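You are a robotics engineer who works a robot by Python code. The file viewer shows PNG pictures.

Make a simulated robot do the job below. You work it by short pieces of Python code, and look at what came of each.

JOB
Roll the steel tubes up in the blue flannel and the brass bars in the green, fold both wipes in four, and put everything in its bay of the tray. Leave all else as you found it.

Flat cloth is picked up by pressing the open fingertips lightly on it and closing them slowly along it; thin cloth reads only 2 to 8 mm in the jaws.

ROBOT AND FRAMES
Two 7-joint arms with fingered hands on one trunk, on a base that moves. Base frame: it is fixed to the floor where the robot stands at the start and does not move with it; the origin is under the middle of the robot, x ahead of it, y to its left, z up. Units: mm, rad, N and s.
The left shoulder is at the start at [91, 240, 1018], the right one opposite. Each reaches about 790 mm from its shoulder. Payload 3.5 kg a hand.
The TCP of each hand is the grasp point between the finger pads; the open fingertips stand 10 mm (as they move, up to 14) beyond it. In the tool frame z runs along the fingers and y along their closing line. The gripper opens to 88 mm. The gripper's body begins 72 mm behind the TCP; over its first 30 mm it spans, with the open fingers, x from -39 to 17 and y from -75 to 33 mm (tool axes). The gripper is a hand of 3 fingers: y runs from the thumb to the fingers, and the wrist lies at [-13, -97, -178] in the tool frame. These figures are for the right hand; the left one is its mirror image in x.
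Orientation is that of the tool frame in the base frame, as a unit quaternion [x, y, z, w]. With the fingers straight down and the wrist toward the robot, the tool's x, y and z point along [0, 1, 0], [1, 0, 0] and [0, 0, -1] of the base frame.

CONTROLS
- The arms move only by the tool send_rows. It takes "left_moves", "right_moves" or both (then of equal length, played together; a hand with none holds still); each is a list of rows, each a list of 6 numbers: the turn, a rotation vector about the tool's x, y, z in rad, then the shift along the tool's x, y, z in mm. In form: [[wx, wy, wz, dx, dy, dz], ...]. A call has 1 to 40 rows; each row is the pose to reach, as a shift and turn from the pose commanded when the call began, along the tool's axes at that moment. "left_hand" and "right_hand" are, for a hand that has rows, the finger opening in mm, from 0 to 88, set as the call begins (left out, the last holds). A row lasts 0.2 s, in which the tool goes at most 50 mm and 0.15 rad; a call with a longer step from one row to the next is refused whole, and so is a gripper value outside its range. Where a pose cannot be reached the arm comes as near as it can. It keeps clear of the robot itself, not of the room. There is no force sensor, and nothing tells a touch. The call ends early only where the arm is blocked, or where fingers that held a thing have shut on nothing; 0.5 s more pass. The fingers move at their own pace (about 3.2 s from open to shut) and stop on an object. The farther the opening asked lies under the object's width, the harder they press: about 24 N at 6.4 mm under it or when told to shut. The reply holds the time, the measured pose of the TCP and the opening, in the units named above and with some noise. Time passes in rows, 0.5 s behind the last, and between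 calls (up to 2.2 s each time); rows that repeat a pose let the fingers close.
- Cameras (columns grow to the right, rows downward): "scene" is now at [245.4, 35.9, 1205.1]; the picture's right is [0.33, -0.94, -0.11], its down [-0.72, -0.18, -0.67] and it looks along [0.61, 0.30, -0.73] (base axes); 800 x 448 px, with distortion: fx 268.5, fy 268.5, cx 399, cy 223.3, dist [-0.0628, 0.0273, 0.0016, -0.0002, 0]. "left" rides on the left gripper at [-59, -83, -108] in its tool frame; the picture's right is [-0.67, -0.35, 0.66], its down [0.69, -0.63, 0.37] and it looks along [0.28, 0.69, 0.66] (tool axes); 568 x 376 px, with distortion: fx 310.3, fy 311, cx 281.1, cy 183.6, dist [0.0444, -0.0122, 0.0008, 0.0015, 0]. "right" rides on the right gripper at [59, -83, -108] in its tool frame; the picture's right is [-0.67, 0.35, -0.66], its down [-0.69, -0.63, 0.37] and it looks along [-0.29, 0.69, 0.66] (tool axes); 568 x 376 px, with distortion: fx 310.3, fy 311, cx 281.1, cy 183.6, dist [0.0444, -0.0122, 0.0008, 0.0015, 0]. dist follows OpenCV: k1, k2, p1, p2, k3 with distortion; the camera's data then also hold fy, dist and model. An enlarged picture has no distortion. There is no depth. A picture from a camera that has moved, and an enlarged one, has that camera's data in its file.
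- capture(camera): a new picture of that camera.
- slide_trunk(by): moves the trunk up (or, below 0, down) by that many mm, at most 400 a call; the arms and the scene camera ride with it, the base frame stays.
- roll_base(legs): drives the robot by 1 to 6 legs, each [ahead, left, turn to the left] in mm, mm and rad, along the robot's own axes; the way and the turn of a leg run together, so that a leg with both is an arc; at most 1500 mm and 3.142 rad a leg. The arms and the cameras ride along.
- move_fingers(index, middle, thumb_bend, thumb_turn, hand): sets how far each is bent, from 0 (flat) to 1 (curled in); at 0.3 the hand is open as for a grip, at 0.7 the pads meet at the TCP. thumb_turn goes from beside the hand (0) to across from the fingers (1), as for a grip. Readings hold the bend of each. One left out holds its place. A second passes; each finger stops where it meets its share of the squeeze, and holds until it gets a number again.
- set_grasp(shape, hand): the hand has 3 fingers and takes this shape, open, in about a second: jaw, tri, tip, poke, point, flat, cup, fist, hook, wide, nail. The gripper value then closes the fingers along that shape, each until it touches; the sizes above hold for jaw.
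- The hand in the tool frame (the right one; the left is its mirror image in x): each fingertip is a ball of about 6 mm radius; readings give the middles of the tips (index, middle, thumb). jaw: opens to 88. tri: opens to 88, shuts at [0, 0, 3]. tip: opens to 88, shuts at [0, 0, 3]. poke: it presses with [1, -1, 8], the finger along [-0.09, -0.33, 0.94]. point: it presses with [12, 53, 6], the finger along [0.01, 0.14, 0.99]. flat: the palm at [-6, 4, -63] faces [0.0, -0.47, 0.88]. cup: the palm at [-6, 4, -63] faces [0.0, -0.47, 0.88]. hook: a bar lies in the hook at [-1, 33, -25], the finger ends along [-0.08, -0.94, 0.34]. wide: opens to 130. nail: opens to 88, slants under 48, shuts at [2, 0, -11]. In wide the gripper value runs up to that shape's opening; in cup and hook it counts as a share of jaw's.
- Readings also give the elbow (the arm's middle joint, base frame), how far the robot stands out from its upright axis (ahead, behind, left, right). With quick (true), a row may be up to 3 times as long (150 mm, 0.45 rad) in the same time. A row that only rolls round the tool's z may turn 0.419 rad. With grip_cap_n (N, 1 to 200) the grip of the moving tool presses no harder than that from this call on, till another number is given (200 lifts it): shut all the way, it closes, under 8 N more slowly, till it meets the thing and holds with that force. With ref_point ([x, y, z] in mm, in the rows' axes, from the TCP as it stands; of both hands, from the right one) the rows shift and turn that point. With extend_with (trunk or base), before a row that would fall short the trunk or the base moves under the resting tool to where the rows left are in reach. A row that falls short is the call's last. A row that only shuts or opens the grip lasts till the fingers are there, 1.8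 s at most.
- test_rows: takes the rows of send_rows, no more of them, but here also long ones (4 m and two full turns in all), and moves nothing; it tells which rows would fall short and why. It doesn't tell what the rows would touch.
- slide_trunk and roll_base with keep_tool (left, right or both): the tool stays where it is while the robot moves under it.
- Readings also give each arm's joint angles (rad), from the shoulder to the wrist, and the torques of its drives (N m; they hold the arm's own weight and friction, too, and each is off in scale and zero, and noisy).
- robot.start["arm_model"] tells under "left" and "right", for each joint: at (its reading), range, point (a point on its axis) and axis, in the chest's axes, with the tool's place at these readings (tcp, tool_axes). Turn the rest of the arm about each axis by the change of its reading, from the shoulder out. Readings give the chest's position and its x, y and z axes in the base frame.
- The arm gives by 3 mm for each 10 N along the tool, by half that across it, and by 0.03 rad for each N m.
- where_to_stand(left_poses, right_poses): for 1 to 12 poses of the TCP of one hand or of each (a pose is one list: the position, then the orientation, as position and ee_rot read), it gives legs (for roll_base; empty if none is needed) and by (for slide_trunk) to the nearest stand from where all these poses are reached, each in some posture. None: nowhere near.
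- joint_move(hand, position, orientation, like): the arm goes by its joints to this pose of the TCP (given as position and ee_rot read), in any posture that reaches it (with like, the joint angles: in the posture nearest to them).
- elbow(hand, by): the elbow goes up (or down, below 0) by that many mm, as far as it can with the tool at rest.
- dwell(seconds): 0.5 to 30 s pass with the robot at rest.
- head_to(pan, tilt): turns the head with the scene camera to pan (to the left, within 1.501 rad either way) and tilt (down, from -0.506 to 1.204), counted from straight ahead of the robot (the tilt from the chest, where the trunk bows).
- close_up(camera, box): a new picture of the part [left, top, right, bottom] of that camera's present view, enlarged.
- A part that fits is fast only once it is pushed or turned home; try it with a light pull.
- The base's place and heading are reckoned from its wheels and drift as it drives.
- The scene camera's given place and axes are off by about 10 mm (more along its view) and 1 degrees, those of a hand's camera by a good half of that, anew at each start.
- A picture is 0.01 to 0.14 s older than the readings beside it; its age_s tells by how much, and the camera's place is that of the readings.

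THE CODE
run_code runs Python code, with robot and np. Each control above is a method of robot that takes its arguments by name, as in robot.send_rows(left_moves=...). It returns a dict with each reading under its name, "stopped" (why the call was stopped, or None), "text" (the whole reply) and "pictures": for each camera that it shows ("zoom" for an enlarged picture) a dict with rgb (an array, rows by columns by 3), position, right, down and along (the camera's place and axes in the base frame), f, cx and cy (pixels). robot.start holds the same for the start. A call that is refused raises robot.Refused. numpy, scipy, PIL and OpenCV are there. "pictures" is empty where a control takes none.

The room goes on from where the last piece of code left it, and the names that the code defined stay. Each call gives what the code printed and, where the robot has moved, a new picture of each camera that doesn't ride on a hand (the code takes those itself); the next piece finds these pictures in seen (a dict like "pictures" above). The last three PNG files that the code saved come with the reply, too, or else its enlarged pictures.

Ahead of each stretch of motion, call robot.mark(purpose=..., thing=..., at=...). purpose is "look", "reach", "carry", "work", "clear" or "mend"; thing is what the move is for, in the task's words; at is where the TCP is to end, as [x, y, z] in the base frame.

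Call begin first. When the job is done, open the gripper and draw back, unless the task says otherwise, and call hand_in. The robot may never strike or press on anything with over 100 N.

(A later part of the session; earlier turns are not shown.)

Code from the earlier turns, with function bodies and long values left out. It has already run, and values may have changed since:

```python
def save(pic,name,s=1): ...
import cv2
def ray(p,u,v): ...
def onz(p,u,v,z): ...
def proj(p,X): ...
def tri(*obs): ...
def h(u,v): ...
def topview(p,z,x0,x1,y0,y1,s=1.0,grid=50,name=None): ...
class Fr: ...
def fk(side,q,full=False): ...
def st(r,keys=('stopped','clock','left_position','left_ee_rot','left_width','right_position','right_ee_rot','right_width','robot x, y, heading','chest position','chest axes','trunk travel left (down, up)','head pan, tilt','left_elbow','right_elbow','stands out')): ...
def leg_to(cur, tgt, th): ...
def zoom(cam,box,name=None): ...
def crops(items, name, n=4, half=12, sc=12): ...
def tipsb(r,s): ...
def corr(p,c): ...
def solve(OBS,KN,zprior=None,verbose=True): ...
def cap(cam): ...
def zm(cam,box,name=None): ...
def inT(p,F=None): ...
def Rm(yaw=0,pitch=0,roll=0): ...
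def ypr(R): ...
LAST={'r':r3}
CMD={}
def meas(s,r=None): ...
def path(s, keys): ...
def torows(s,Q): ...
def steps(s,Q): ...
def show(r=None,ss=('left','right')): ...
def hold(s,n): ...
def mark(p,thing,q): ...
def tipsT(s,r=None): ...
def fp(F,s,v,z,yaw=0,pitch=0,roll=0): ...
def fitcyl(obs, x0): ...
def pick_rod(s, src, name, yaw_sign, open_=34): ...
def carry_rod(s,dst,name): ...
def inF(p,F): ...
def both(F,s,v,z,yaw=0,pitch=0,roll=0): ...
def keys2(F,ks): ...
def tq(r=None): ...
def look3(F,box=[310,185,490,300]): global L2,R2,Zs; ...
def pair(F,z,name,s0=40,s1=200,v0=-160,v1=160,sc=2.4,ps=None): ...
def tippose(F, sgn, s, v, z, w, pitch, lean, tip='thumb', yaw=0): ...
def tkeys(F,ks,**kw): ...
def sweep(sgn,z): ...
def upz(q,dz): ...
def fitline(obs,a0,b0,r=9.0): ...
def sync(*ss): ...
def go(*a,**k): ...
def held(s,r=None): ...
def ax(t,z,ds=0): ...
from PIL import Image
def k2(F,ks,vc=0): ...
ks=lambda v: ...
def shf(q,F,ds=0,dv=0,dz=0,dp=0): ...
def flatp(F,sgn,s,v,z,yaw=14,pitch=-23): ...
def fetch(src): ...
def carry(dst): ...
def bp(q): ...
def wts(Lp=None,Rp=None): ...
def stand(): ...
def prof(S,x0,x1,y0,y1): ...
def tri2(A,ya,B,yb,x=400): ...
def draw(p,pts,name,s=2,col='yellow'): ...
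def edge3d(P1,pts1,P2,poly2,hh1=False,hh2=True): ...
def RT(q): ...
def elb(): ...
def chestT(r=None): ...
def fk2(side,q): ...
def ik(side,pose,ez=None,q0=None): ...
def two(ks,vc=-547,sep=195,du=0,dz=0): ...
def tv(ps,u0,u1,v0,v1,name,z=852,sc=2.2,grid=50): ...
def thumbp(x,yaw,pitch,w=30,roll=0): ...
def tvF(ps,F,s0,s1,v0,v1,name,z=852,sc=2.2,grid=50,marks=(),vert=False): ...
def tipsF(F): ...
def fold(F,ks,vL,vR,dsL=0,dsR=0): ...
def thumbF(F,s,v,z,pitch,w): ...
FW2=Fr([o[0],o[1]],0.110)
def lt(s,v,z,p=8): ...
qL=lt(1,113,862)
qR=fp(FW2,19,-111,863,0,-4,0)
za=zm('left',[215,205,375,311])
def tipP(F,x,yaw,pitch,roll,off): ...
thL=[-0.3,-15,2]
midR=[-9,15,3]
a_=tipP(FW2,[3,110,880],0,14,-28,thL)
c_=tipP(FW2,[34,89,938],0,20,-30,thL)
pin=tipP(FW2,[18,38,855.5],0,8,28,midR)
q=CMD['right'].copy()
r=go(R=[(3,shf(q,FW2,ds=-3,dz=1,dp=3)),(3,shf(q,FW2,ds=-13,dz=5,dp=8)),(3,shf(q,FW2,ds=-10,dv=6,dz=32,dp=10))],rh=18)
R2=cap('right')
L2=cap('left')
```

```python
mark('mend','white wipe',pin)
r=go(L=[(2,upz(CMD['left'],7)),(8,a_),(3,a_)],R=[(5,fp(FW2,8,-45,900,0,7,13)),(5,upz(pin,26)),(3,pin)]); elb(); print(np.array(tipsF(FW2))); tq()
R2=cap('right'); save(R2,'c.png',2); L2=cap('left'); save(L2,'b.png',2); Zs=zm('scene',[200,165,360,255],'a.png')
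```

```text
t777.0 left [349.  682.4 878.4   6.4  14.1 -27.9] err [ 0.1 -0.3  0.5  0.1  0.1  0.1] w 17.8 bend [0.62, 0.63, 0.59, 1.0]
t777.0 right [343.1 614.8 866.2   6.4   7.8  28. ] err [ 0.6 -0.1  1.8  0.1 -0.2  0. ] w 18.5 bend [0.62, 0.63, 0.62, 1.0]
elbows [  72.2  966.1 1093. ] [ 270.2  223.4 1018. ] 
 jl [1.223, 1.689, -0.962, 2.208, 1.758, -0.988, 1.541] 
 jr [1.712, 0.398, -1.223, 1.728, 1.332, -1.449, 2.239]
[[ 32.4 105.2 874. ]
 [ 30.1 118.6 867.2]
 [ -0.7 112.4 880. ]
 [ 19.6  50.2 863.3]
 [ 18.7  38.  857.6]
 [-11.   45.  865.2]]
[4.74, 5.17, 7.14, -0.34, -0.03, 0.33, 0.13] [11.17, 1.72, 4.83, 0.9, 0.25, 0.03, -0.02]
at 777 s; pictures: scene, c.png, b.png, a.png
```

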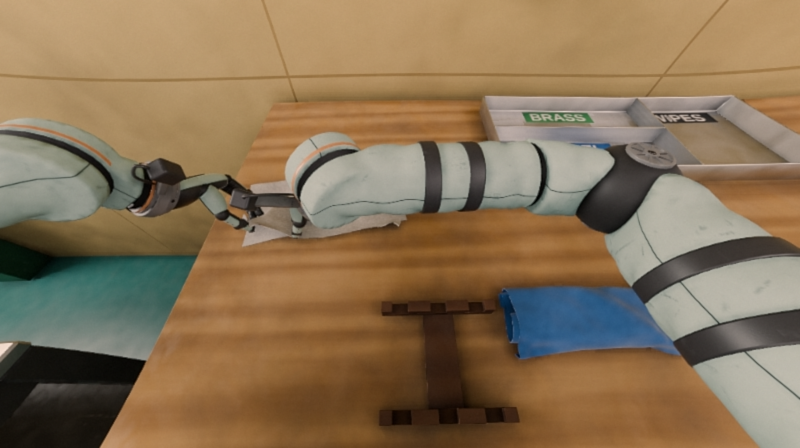

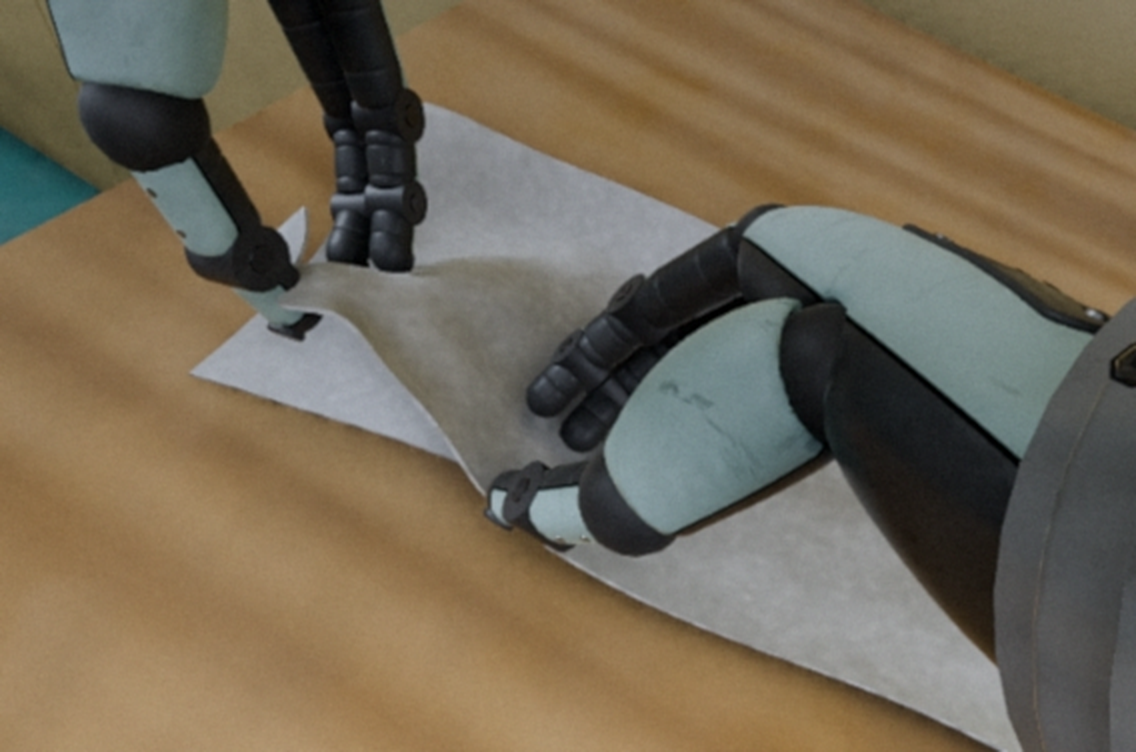

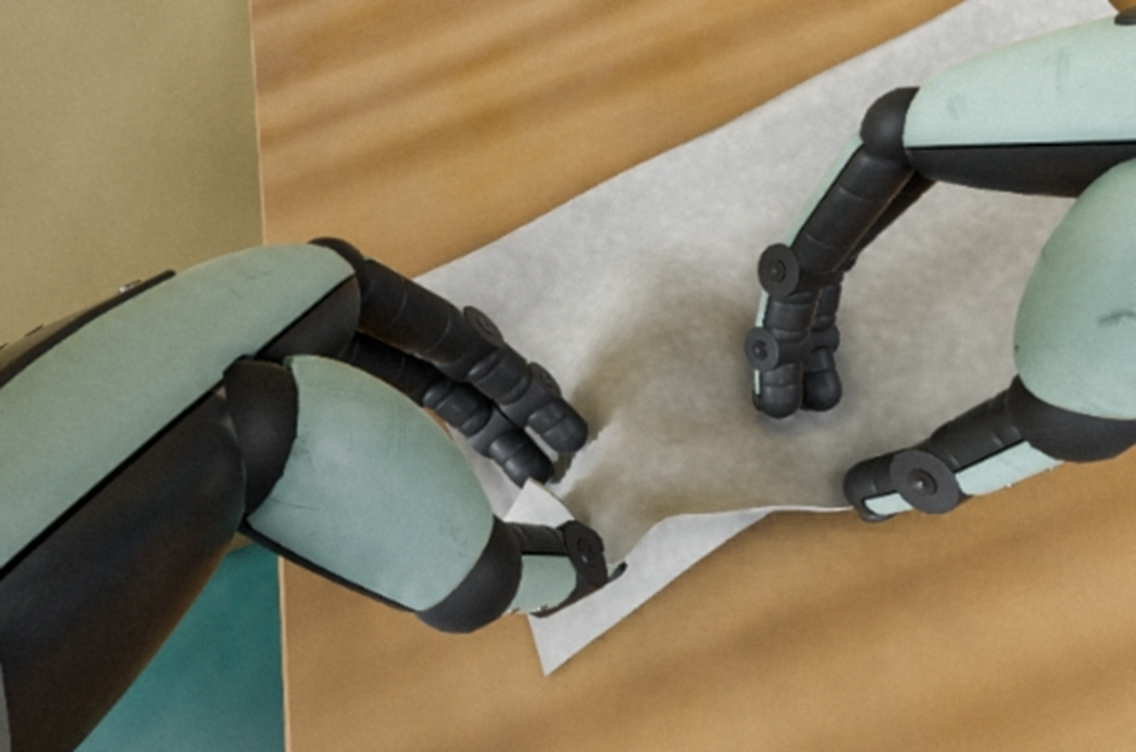

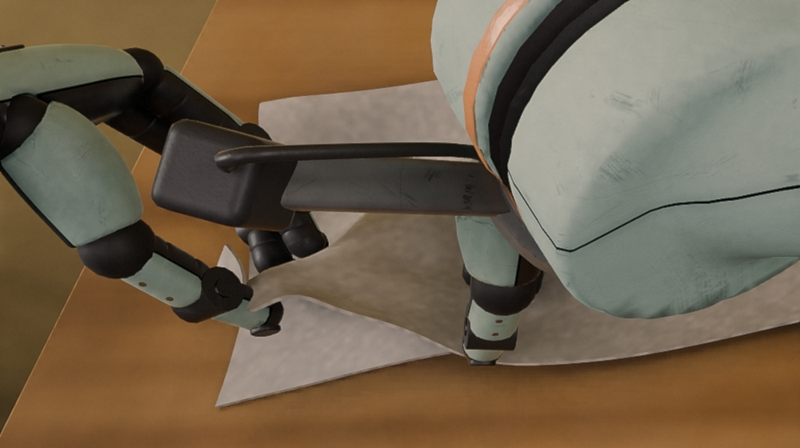

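```python
b_=tipP(FW2,[56,77,910],0,24,-30,thL); c_=tipP(FW2,[63,86,925],0,26,-30,thL)
def camp(s_,q): return q[:3]+RT(q)@np.array([59 if s_=='right' else -59,-83,-108])
def wrp(s_,q): return q[:3]+RT(q)@np.array([-13 if s_=='right' else 13,-97,-178])
print([round(np.linalg.norm(camp('left',q_)-camp('right',pin))) for q_ in (a_,b_,c_)])
pin2=upz(pin,-2.5)
r=go(L=[(7,b_),(5,c_)],R=[(2,pin2),(10,pin2)]); elb(); print(np.array(tipsF(FW2))); tq()
R2=cap('right'); save(R2,'c.png',2); L2=cap('left'); save(L2,'b.png',2); Zs=zm('scene',[200,145,380,246],'a.png')
```

```text
[73, 124, 143]
t779.8 left [408.1 662.6 915.8   6.2  25.7 -29.9] err [-2.2 -2.7 -4.  -0.1 -0.3  0.1] w 23.3 bend [0.62, 0.63, 0.58, 1.0]
t779.8 right [344.7 615.3 868.    6.3   7.2  28.3] err [ 2.3  0.4  6.1 -0.  -0.8  0.3] w 18.9 bend [0.59, 0.61, 0.61, 1.0]
elbows [ 142.7  933.7 1075. ] [ 270.2  223.4 1018. ] 
 jl [1.438, 1.433, -0.99, 1.826, 2.138, -1.354, 1.513] 
 jr [1.712, 0.398, -1.222, 1.73, 1.318, -1.447, 2.243]
[[ 87.9  79.  908.8]
 [ 84.2  92.2 902.1]
 [ 51.6  86.9 921.7]
 [ 24.   52.4 865.2]
 [ 20.8  37.5 858.8]
 [ -9.3  45.4 866.8]]
[10.28, 8.25, 13.58, -4.55, -0.34, 0.79, 0.3] [6.47, 0.14, -0.44, 2.23, 2.14, -0.53, -0.39]
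at 781 s; pictures: scene, c.png, b.png, a.png
```

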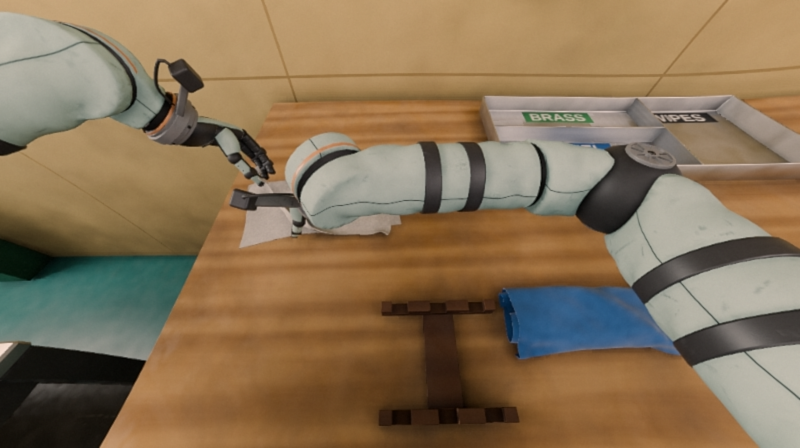

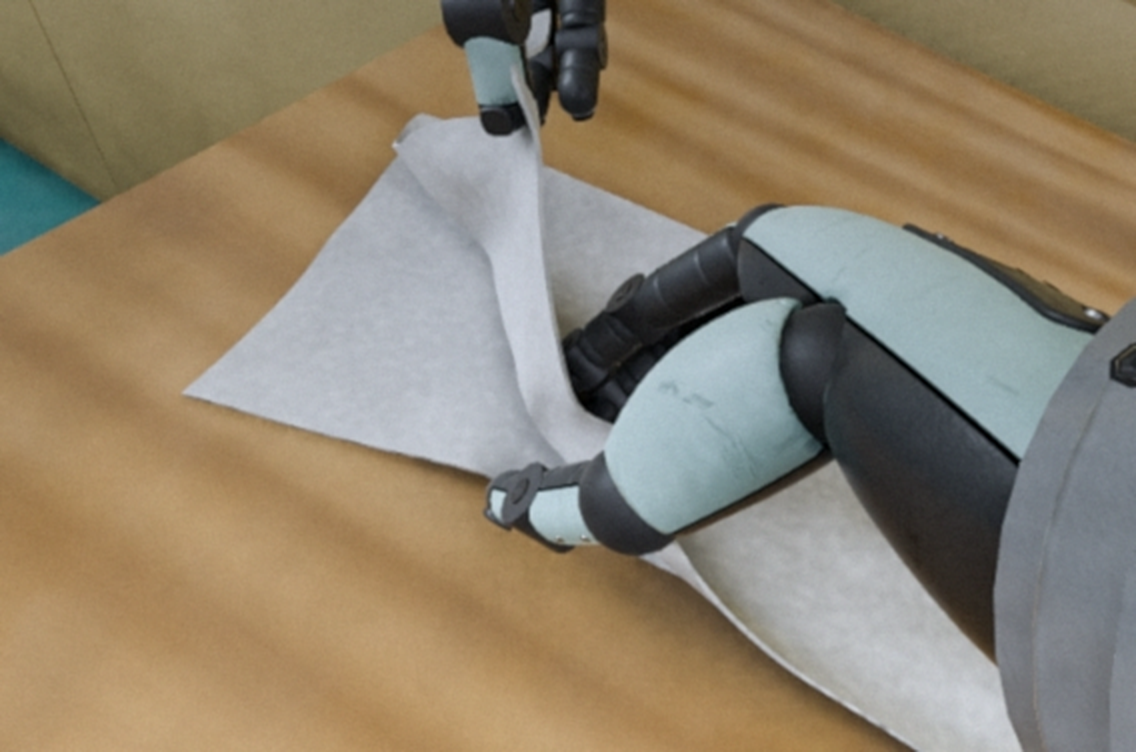

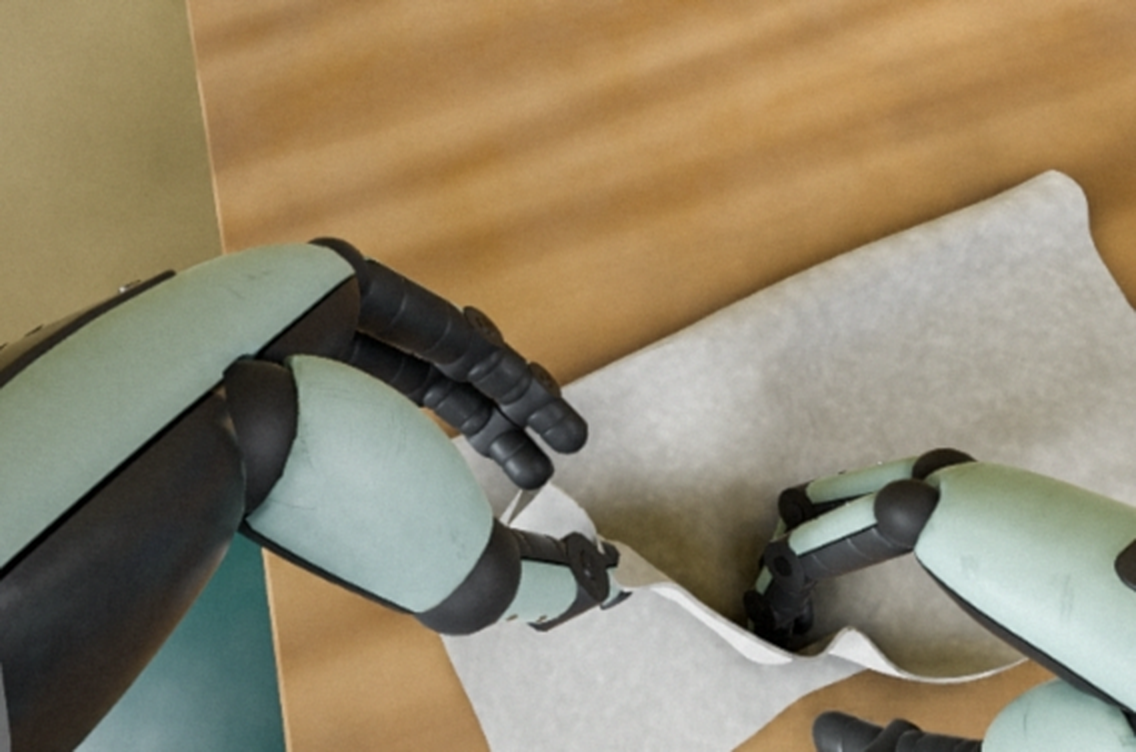

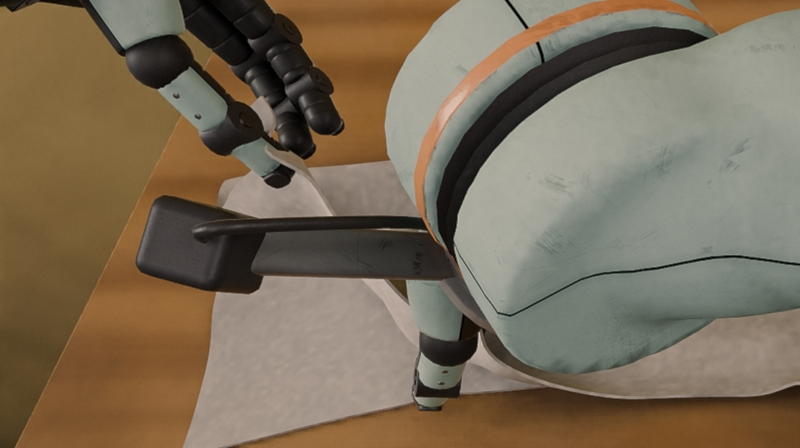

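```python
thL=[-0.3,-19,2]
d0=tipP(FW2,[33,112,872],-18,10,-12,thL); d1=tipP(FW2,[34,128,870],-18,10,-10,thL)
print([round(np.linalg.norm(camp('left',q_)-camp('right',pin))) for q_ in (d0,d1)])
r=go(L=[(3,tipP(FW2,[50,78,908],-3,24,-29,thL)),(7,d0),(5,d1)]); elb(); print(np.array(tipsF(FW2))); tq()
R2=cap('right'); save(R2,'c.png',2); L2=cap('left'); save(L2,'b.png',2); Zs=zm('scene',[200,165,360,255],'a.png')
```

```text
[63, 72]
t784.4 left [381.3 697.7 869.2 -11.5  10.  -10. ] err [-0.5 -0.2  0.6  0.2  0.  -0. ] w 17.8 bend [0.62, 0.63, 0.6, 1.0]
elbows [ 114.7  951.2 1070. ] [ 270.2  223.4 1017. ] 
 jl [1.293, 1.52, -0.951, 2.046, 1.794, -1.253, 1.141] 
 jr [1.712, 0.398, -1.223, 1.73, 1.321, -1.449, 2.241]
[[ 63.9 113.2 864.1]
 [ 67.5 127.7 861.6]
 [ 34.7 128.6 870.1]
 [ 19.5  49.5 863.9]
 [ 18.9  37.  859.1]
 [-10.6  44.9 865.5]]
[5.85, 5.08, 7.5, 0.22, -0.06, 0.25, 0.12] [8.08, 0.45, 1.74, 0.89, 1.29, -0.11, -0.09]
at 784 s; pictures: scene, c.png, b.png, a.png
```

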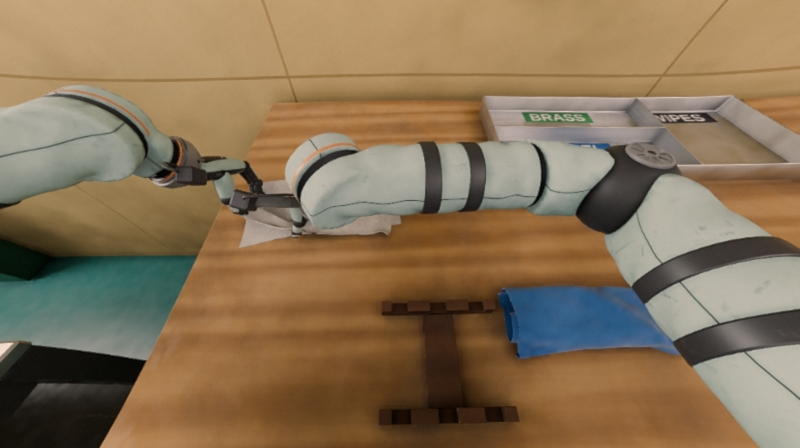

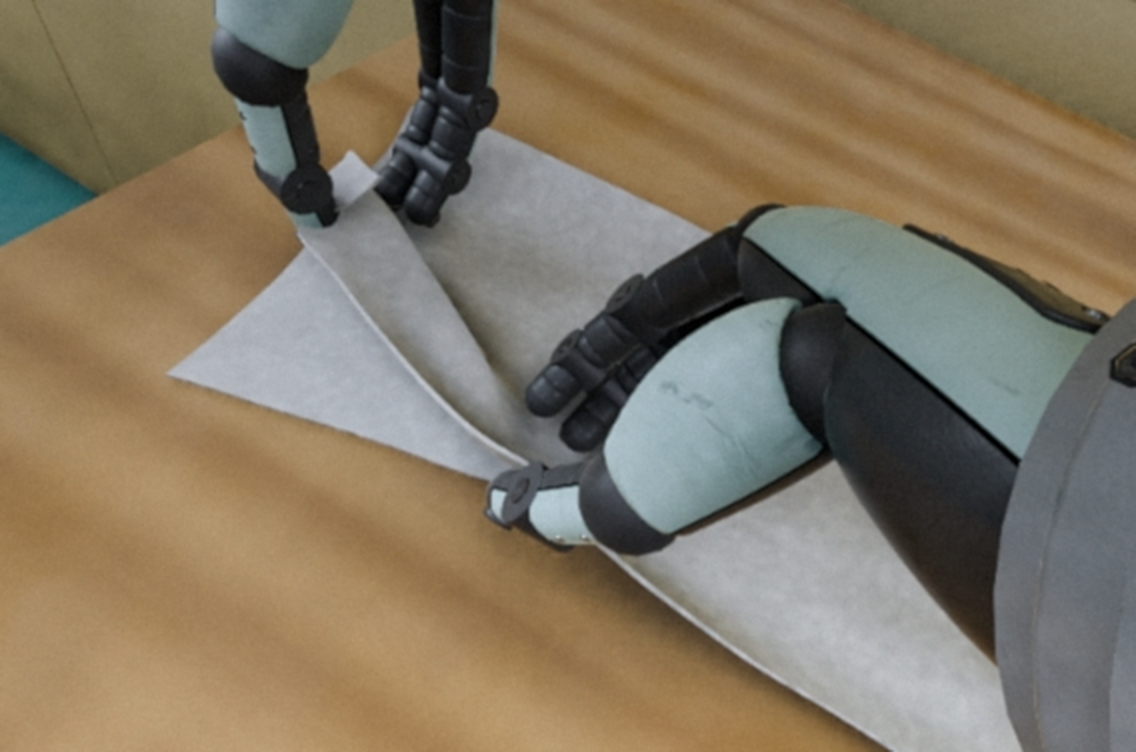

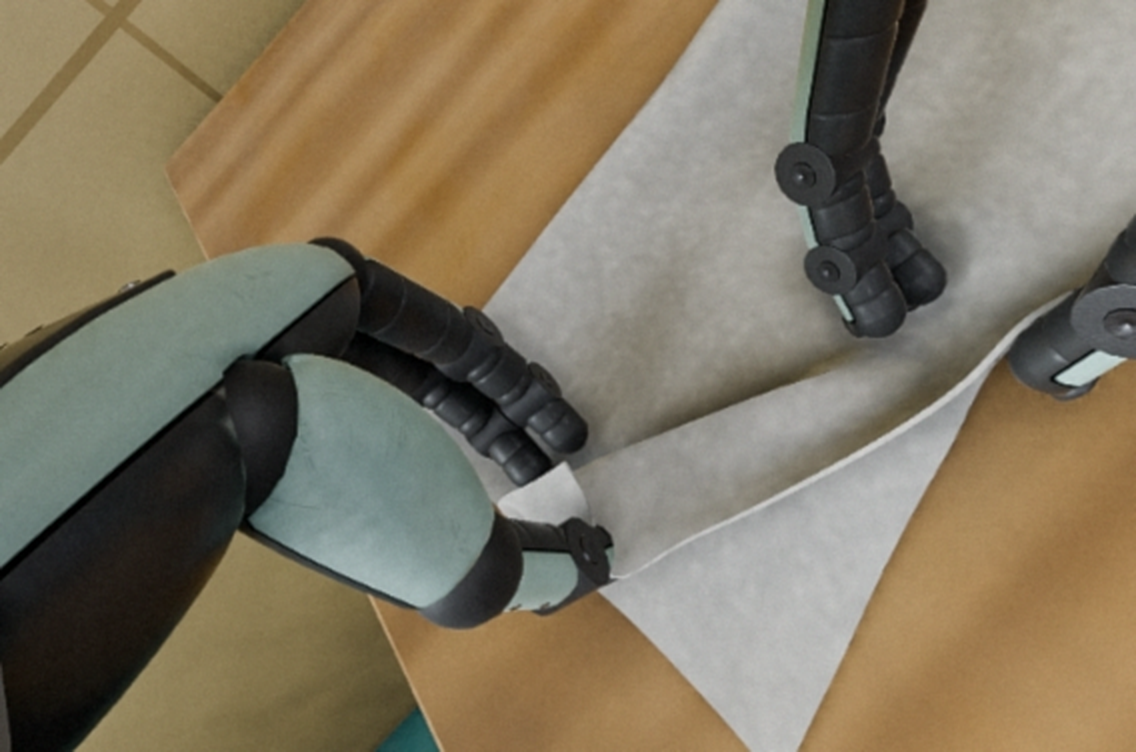

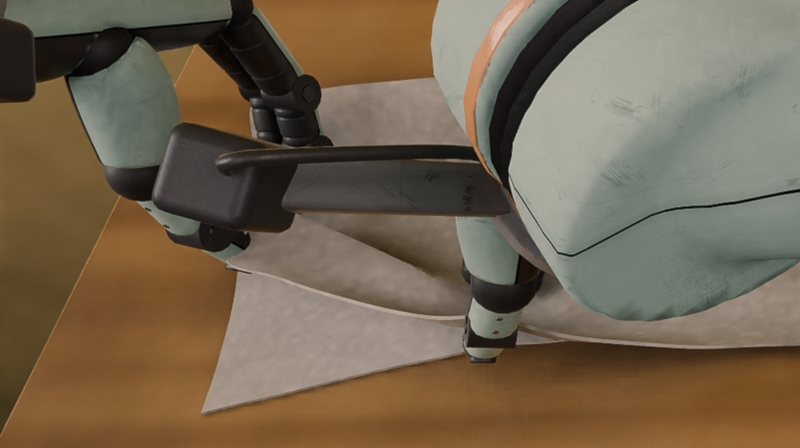

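```python
zb=zm('right',[110,62,215,132]); save(zb,'c.png',2)
za=zm('left',[245,222,350,300]); save(za,'b.png',2)
zs=zm('scene',[222,200,272,228],'a.png')
```

```text
at 784 s; pictures: c.png, b.png, a.png
```

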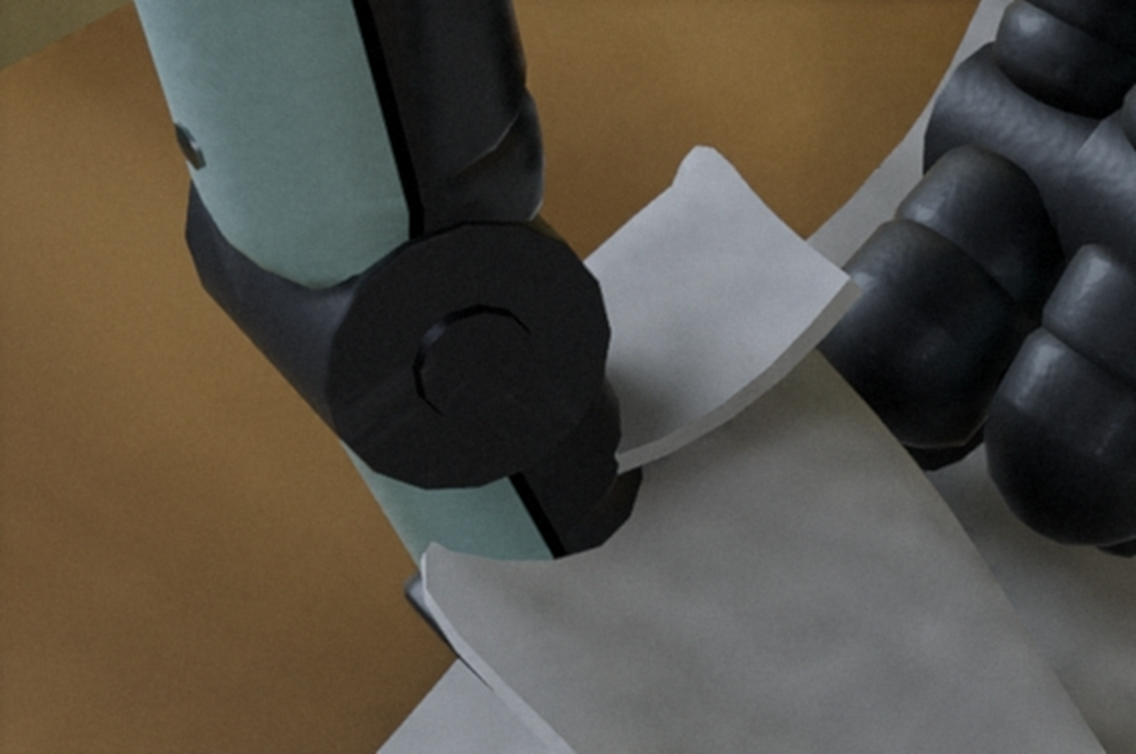

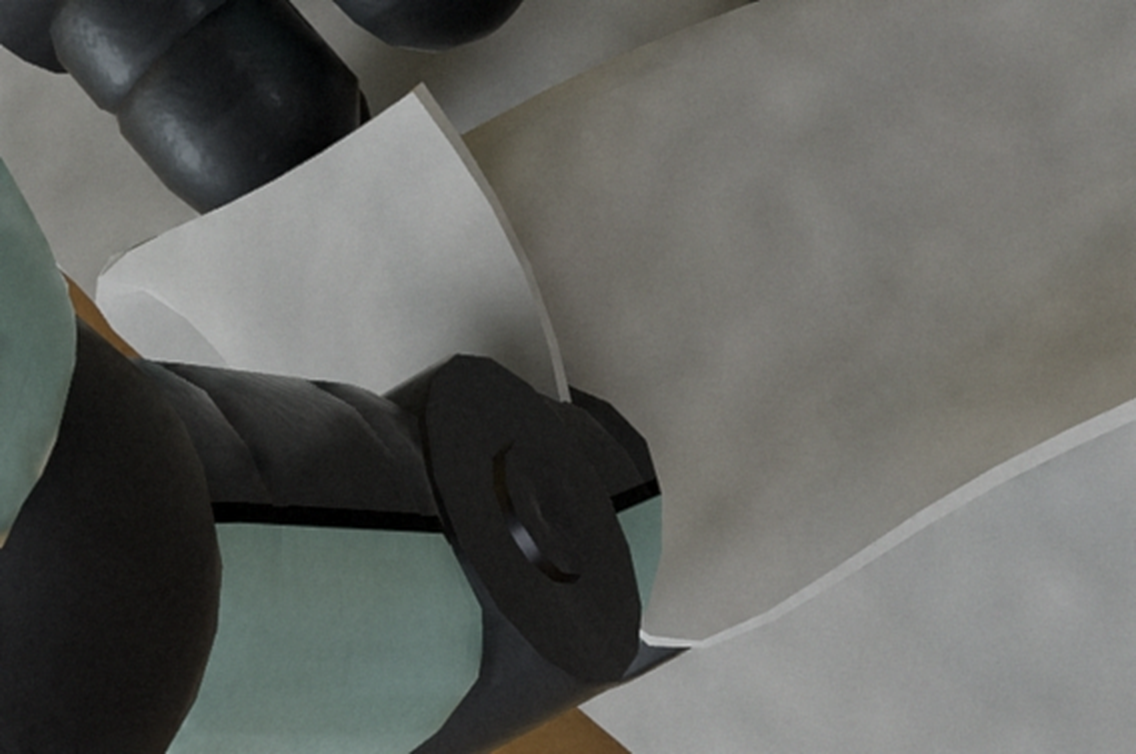

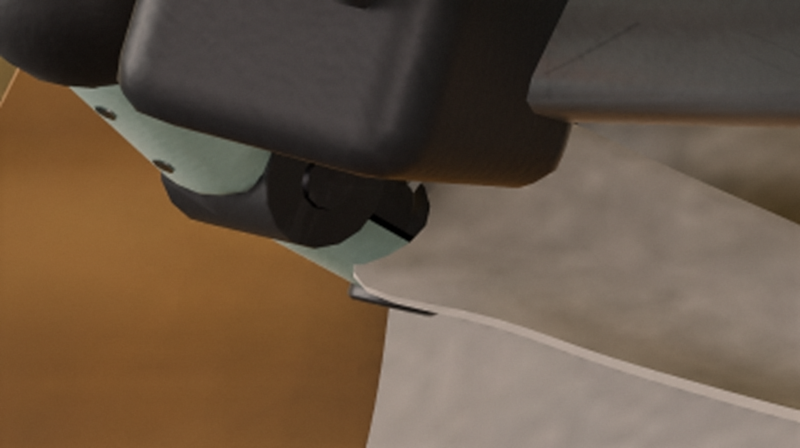

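```python
import inspect
show(); print(tipsT('left'), tipsT('right'))
th=np.array(tipsT('left'))[2]
ims=[]
for c in ('left','right','scene'):
    p=cap(c); P=inT(p); px=proj(P,th)[0]; print(c,px,P['position'], np.linalg.norm(P['position']-th))
    d=np.linalg.norm(P['position']-th); w=P['f']*45/d
    z=zm(c,[px[0]-w,px[1]-w*0.8,px[0]+w,px[1]+w*0.8])
    im=Image.fromarray(z['rgb']); print(im.size)
    im.save(f'z_{c}.png')
```

```text
t784.4 left [381.3 697.7 869.2 -11.5  10.  -10. ] err [-0.5 -0.2  0.6  0.2  0.  -0. ] w 17.8 bend [0.62, 0.63, 0.6, 1.0]
t784.4 right [343.4 614.7 866.7   6.4   7.2  28. ] err [ 1.  -0.2  4.8  0.1 -0.8 -0. ] w 18.5 bend [0.62, 0.62, 0.62, 1.0]
[[394.3 689.7 864.1]
 [396.3 704.6 861.6]
 [363.6 701.8 870.1]] [[357.2 621.5 863.9]
 [357.9 609.1 859.1]
 [327.8 613.6 865.5]]
left [299.5 275.7] [ 310.8  670.1 1000.5] 144.11725722002546
(568, 377)
right [161.7 113.7] [ 266.8  603.1 1003.8] 192.32385730694702
(568, 377)
scene [246.8 214.8] [  96.7  452.6 1216.2] 503.03786057703275
(800, 448)
at 784 s; pictures: z_left.png, z_right.png, z_scene.png
```

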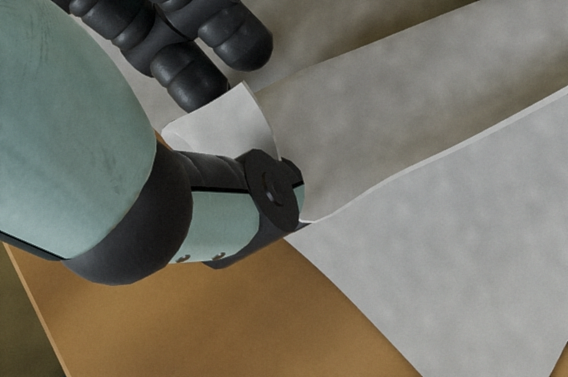

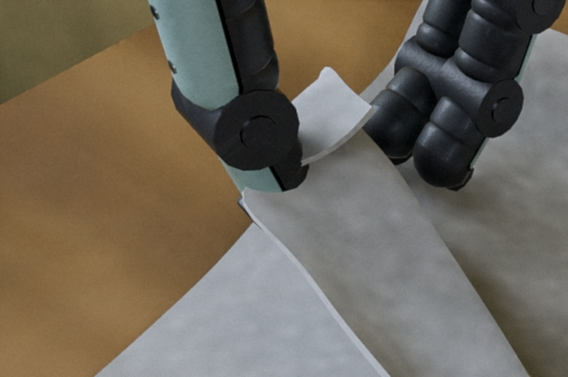

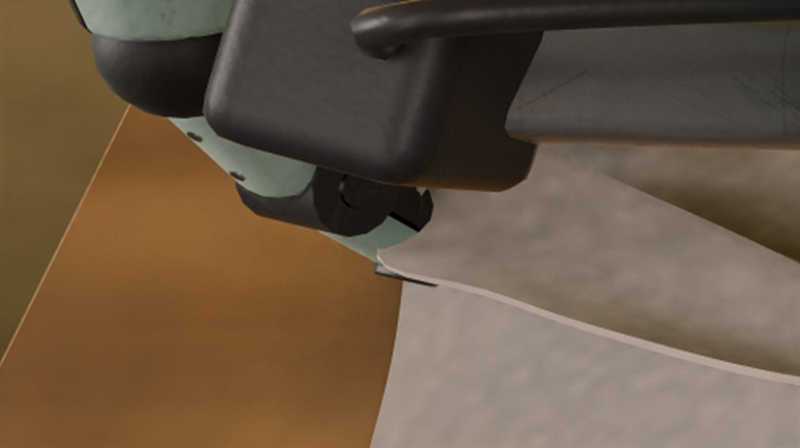

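```python
pl=cap('left');pr=cap('right');ps=cap('scene')
Image.fromarray(np.concatenate([pl['rgb'],pr['rgb']],1)).resize((1704,564),Image.LANCZOS).save('a.png')
z=zm('scene',[180,130,400,290]);Image.fromarray(z['rgb']).save('b.png')
tvF([pr,pl],FW2,-60,180,-170,190,'c.png',sc=2.0,marks=tipsF(FW2))
print(tipsF(FW2)); print(tq())
```

```text
[array([ 63.9, 113.2, 864.1]), array([ 67.5, 127.7, 861.6]), array([ 34.7, 128.6, 870.1]), array([ 19.5,  49.5, 863.9]), array([ 18.9,  37. , 859.1]), array([-10.6,  44.9, 865.5])]
[5.85, 5.08, 7.5, 0.22, -0.06, 0.25, 0.12] [8.08, 0.45, 1.74, 0.89, 1.29, -0.11, -0.09]
None
at 784 s; pictures: a.png, b.png, c.png
```

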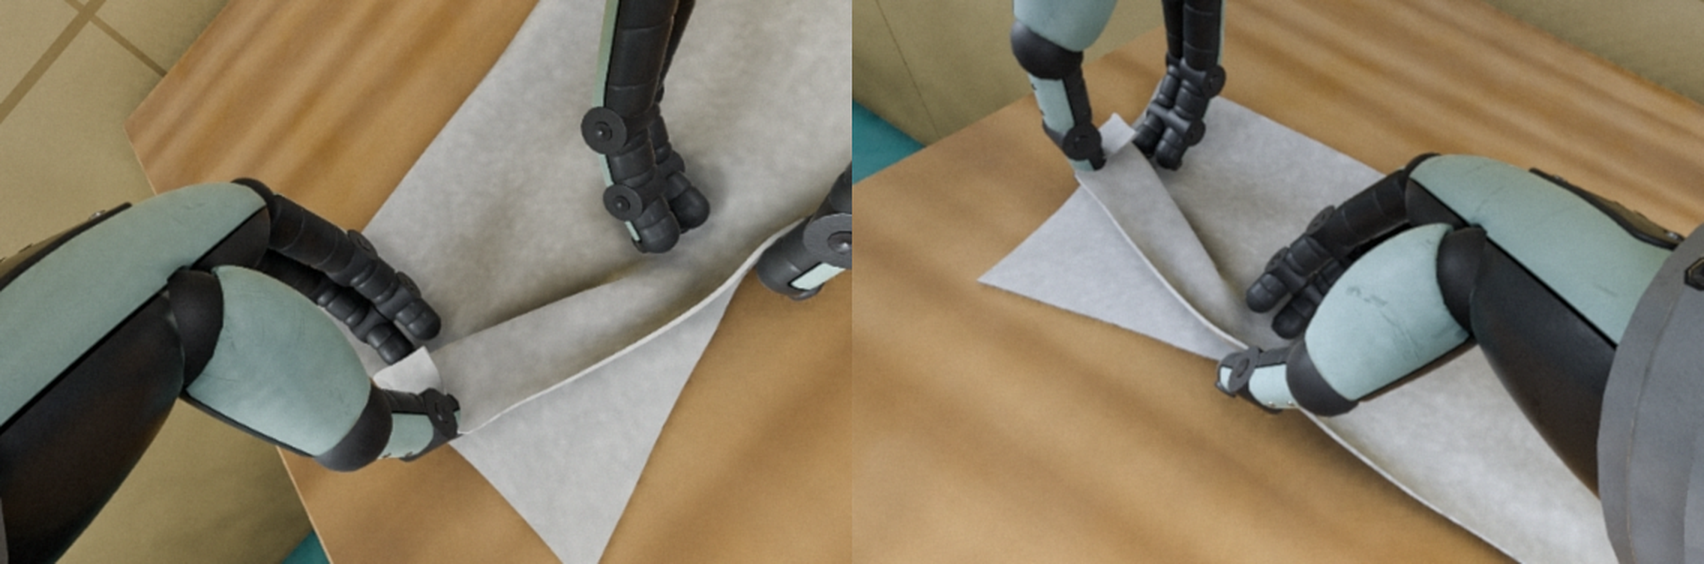

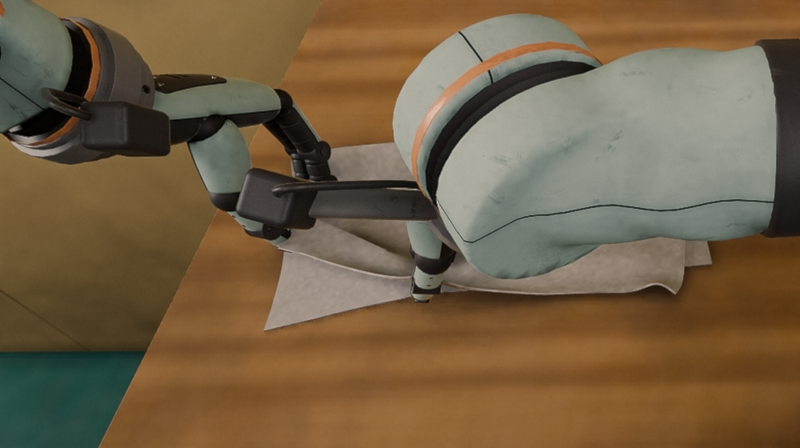

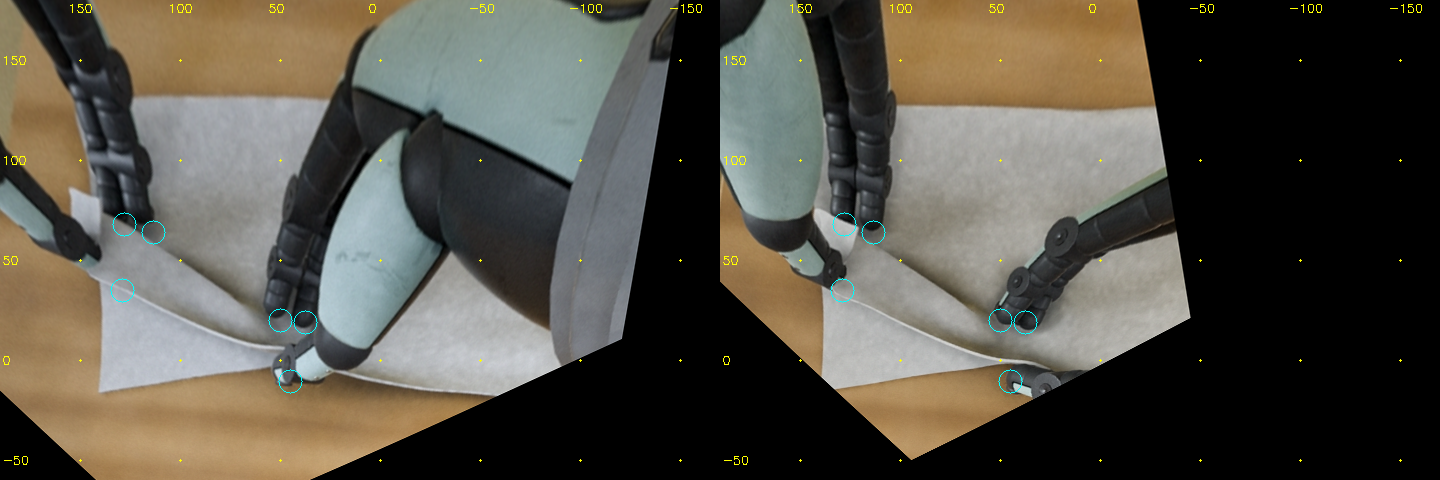

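```python
Z={}
th=np.array(tipsT('left'))[2]
for c in ('left','right','scene'):
    p=cap(c); P=inT(p); px=proj(P,th)[0]
    d=np.linalg.norm(P['position']-th); w=P['f']*45/d
    Z[c]=zm(c,[px[0]-w,px[1]-w*0.8,px[0]+w,px[1]+w*0.8])
    im=np.ascontiguousarray(Z[c]['rgb'].copy()); PZ=inT(Z[c])
    im=cv2.resize(im,None,fx=2,fy=2,interpolation=cv2.INTER_CUBIC)
    for t in tipsT('left'):
        q=proj(PZ,t)[0]; r=PZ['f']*6/np.linalg.norm(PZ['position']-t)
        cv2.circle(im,(int(q[0]*2),int(q[1]*2)),int(r*2),(0,255,255),1)
    Image.fromarray(im).save(f'z_{c}.png')
```

```text
at 784 s; pictures: z_left.png, z_right.png, z_scene.png
```

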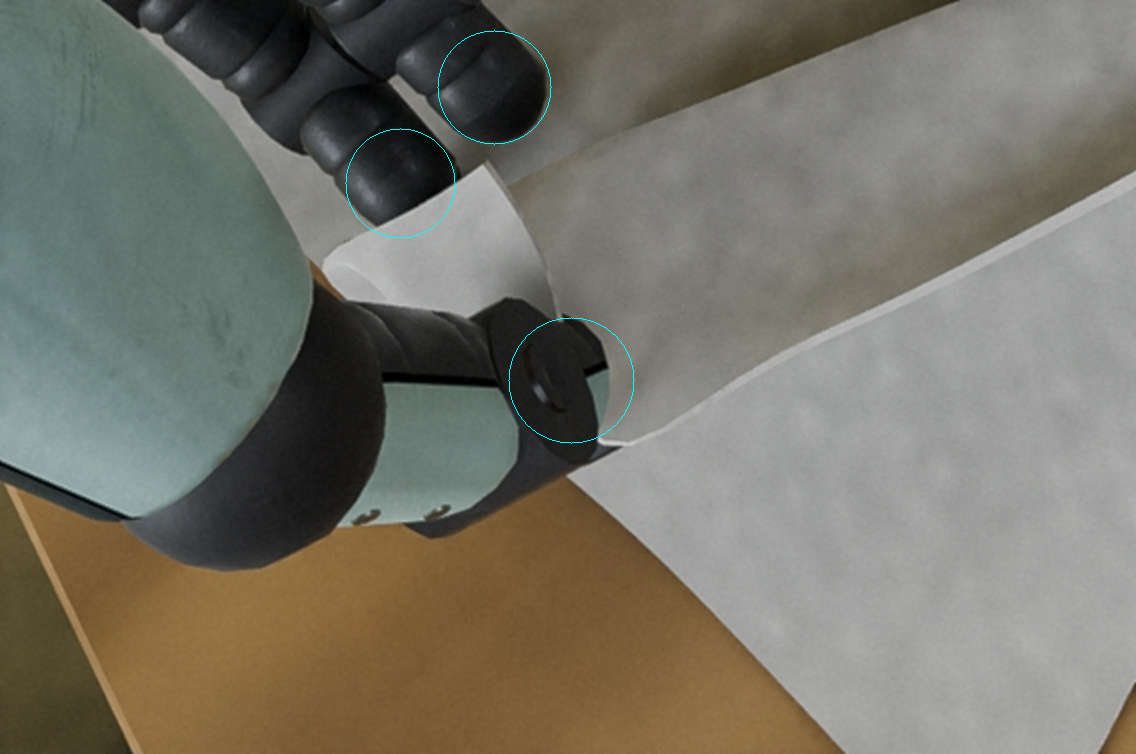

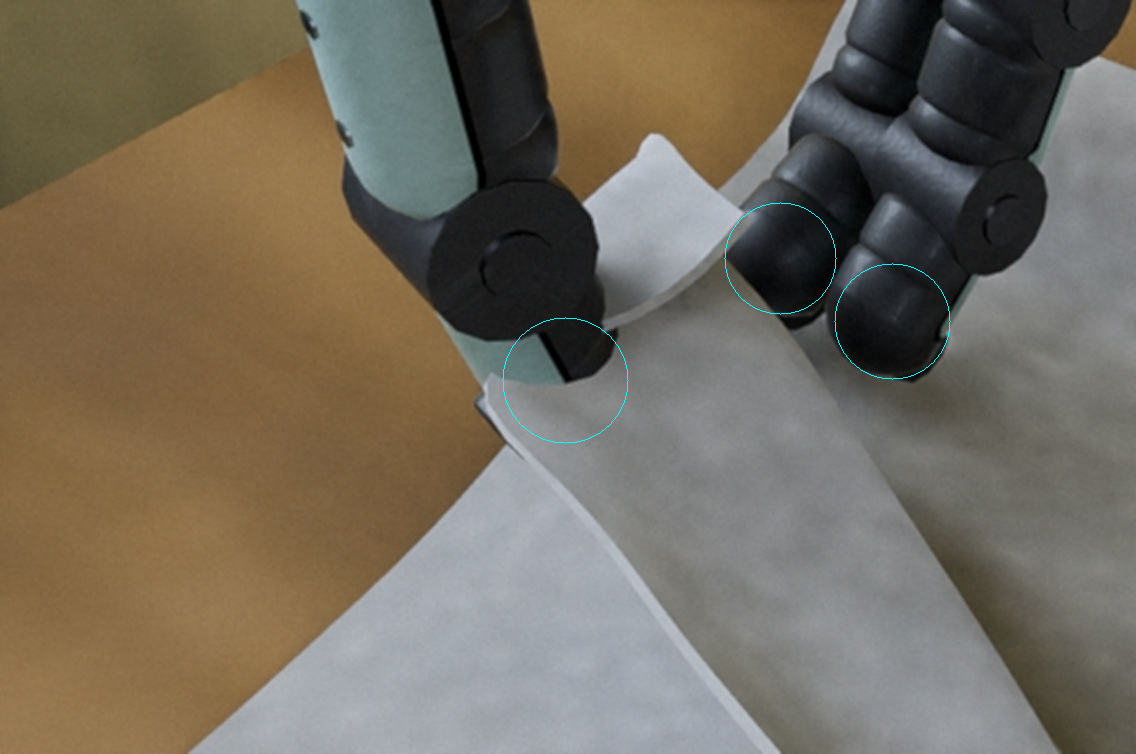

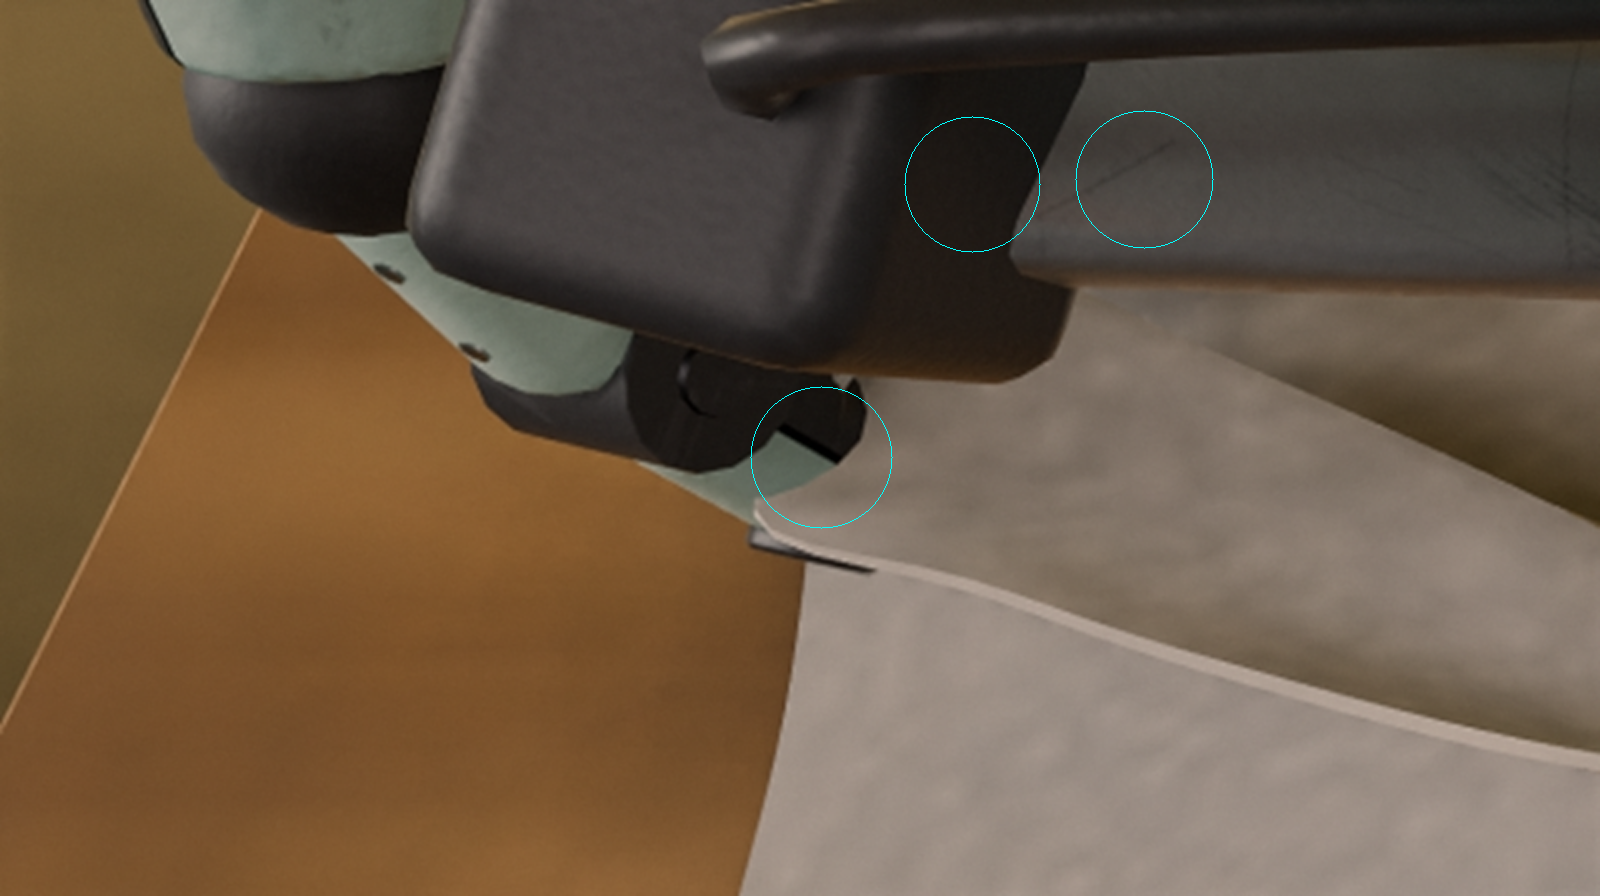

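```python
PL=inT(Z['left']);PR=inT(Z['right']);PS=inT(Z['scene'])
q=meas('left',LAST['r']); R=RT(q)
def loc(X): return (R.T@(np.array(X)-th)).round(1)
pts={'A':((490,162),(748,215)),'B':((325,265),(655,135)),'V':((600,440),(490,378)),'nailtip':((622,447),(525,458)),'J':((545,378),(518,265)),'ridge':((515,185),(728,262))}
O={}
for k,(a,b) in pts.items():
    X,e=tri((PL,a[0]/2,a[1]/2),(PR,b[0]/2,b[1]/2)); O[k]=X; print(k,FW2.t(X),e,'tool',loc(X))
print(np.linalg.norm(O['A']-O['B']),np.linalg.norm(O['A']-O['V']),np.linalg.norm(O['B']-O['V']))
print(loc(tipsT('right')[1]), LAST['r']['left_fingertips'])
```

```text
A [ 44.8 116.5 887.8] [0.1, 0.1] tool [-11.7  10.  -17.9]
B [ 58.5 135.3 877.9] [0.3, 0.3] tool [ 11.5  18.9 -13.4]
V [ 26.7 129.3 876.3] [0.1, 0.1] tool [-2.6 -8.8 -4.3]
nailtip [ 30.3 130.9 862.8] [0.5, 0.5] tool [ 2.3 -3.5  7.8]
J [ 28.5 126.4 888.6] [0.2, 0.2] tool [ -6.9  -8.4 -16.3]
ridge [ 43.5 117.4 883.5] [0.5, 0.5] tool [-10.5   9.3 -13.6]
25.26459973955656 24.96197107601882 32.36695846075128
[-89.1  14.6  24.5] [[-4.7, 15.0, 3.4], [10.5, 14.5, 3.4], [0.9, -18.0, 2.1]]
at 784 s; pictures: none, as the robot has not moved
```

```python
d2=tipP(FW2,[55,127,873],-10,4,-12,thL)
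d3=tipP(FW2,[76,119,874],-4,0,-14,thL)
for q in (d2,d3): print(q,camp('left',q),ik('left',q,1000))
mark('mend','white wipe',d3)
r=go(L=[(3,d2),(4,d3)]); show(r); tq(); elb()
def thz(name='z.png',cams=('left','right'),hw=55,s='left',k=2):
    th=np.array(tipsT(s))[k]; ims=[]; global Z
    for c in cams:
        p=cap(c); P=inT(p); px=proj(P,th)[0]
        d=np.linalg.norm(P['position']-th); w=P['f']*hw/d
        H,W=p['rgb'].shape[:2]
        b=[max(0,px[0]-w),max(0,px[1]-w*0.66),min(W,px[0]+w),min(H,px[1]+w*0.66)]
        Z[c]=zm(c,b); ims.append(cv2.resize(Z[c]['rgb'],(852,565),interpolation=cv2.INTER_CUBIC))
    Image.fromarray(np.concatenate(ims,1)).save(name)
thz()
pl=cap('left');pr=cap('right')
Image.fromarray(np.concatenate([pl['rgb'],pr['rgb']],1)).resize((1704,564),Image.LANCZOS).save('a.png')
```

```text
[403.  701.9 873.6  -3.7   4.  -12. ] [326.4 671.6 997. ] (array([ 0.9,  1.3, -0.5,  2. ,  1.6, -1.4,  1.3]), array([ 115.4,  950. , 1000. ]), np.float64(1.0681408886848455e-05))
[424.7 698.3 875.9   2.3   0.  -14. ] [343.  663.9 994.9] (array([ 1. ,  1.3, -0.5,  2. ,  1.5, -1.4,  1.4]), array([ 121.4,  946.7, 1000. ]), np.float64(1.2066102449350436e-05))
t786.0 left [423.8 698.2 875.6   2.6   0.2 -13.8] err [-0.8 -0.1 -0.3  0.3  0.2  0.2] w 20.4 bend [0.62, 0.63, 0.59, 1.0]
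t786.0 left [423.8 698.2 875.6   2.6   0.2 -13.8] err [-0.8 -0.1 -0.3  0.3  0.2  0.2] w 20.4 bend [0.62, 0.63, 0.59, 1.0]
t786.0 right [343.  615.4 866.7   6.5   7.3  28.1] err [ 0.6  0.5  4.8  0.2 -0.7  0.1] w 18.9 bend [0.61, 0.62, 0.62, 1.0]
[6.77, 6.43, 8.47, -1.57, -0.5, -0.14, 0.09] [7.77, 1.29, 1.28, 0.46, 1.18, -0.46, -0.17]
elbows [ 117.6  950.3 1061. ] [ 270.5  224.3 1017. ] 
 jl [1.257, 1.496, -0.932, 2.049, 1.48, -1.161, 1.473] 
 jr [1.712, 0.396, -1.223, 1.728, 1.321, -1.449, 2.239]
at 786 s; pictures: scene, z.png, a.png
```

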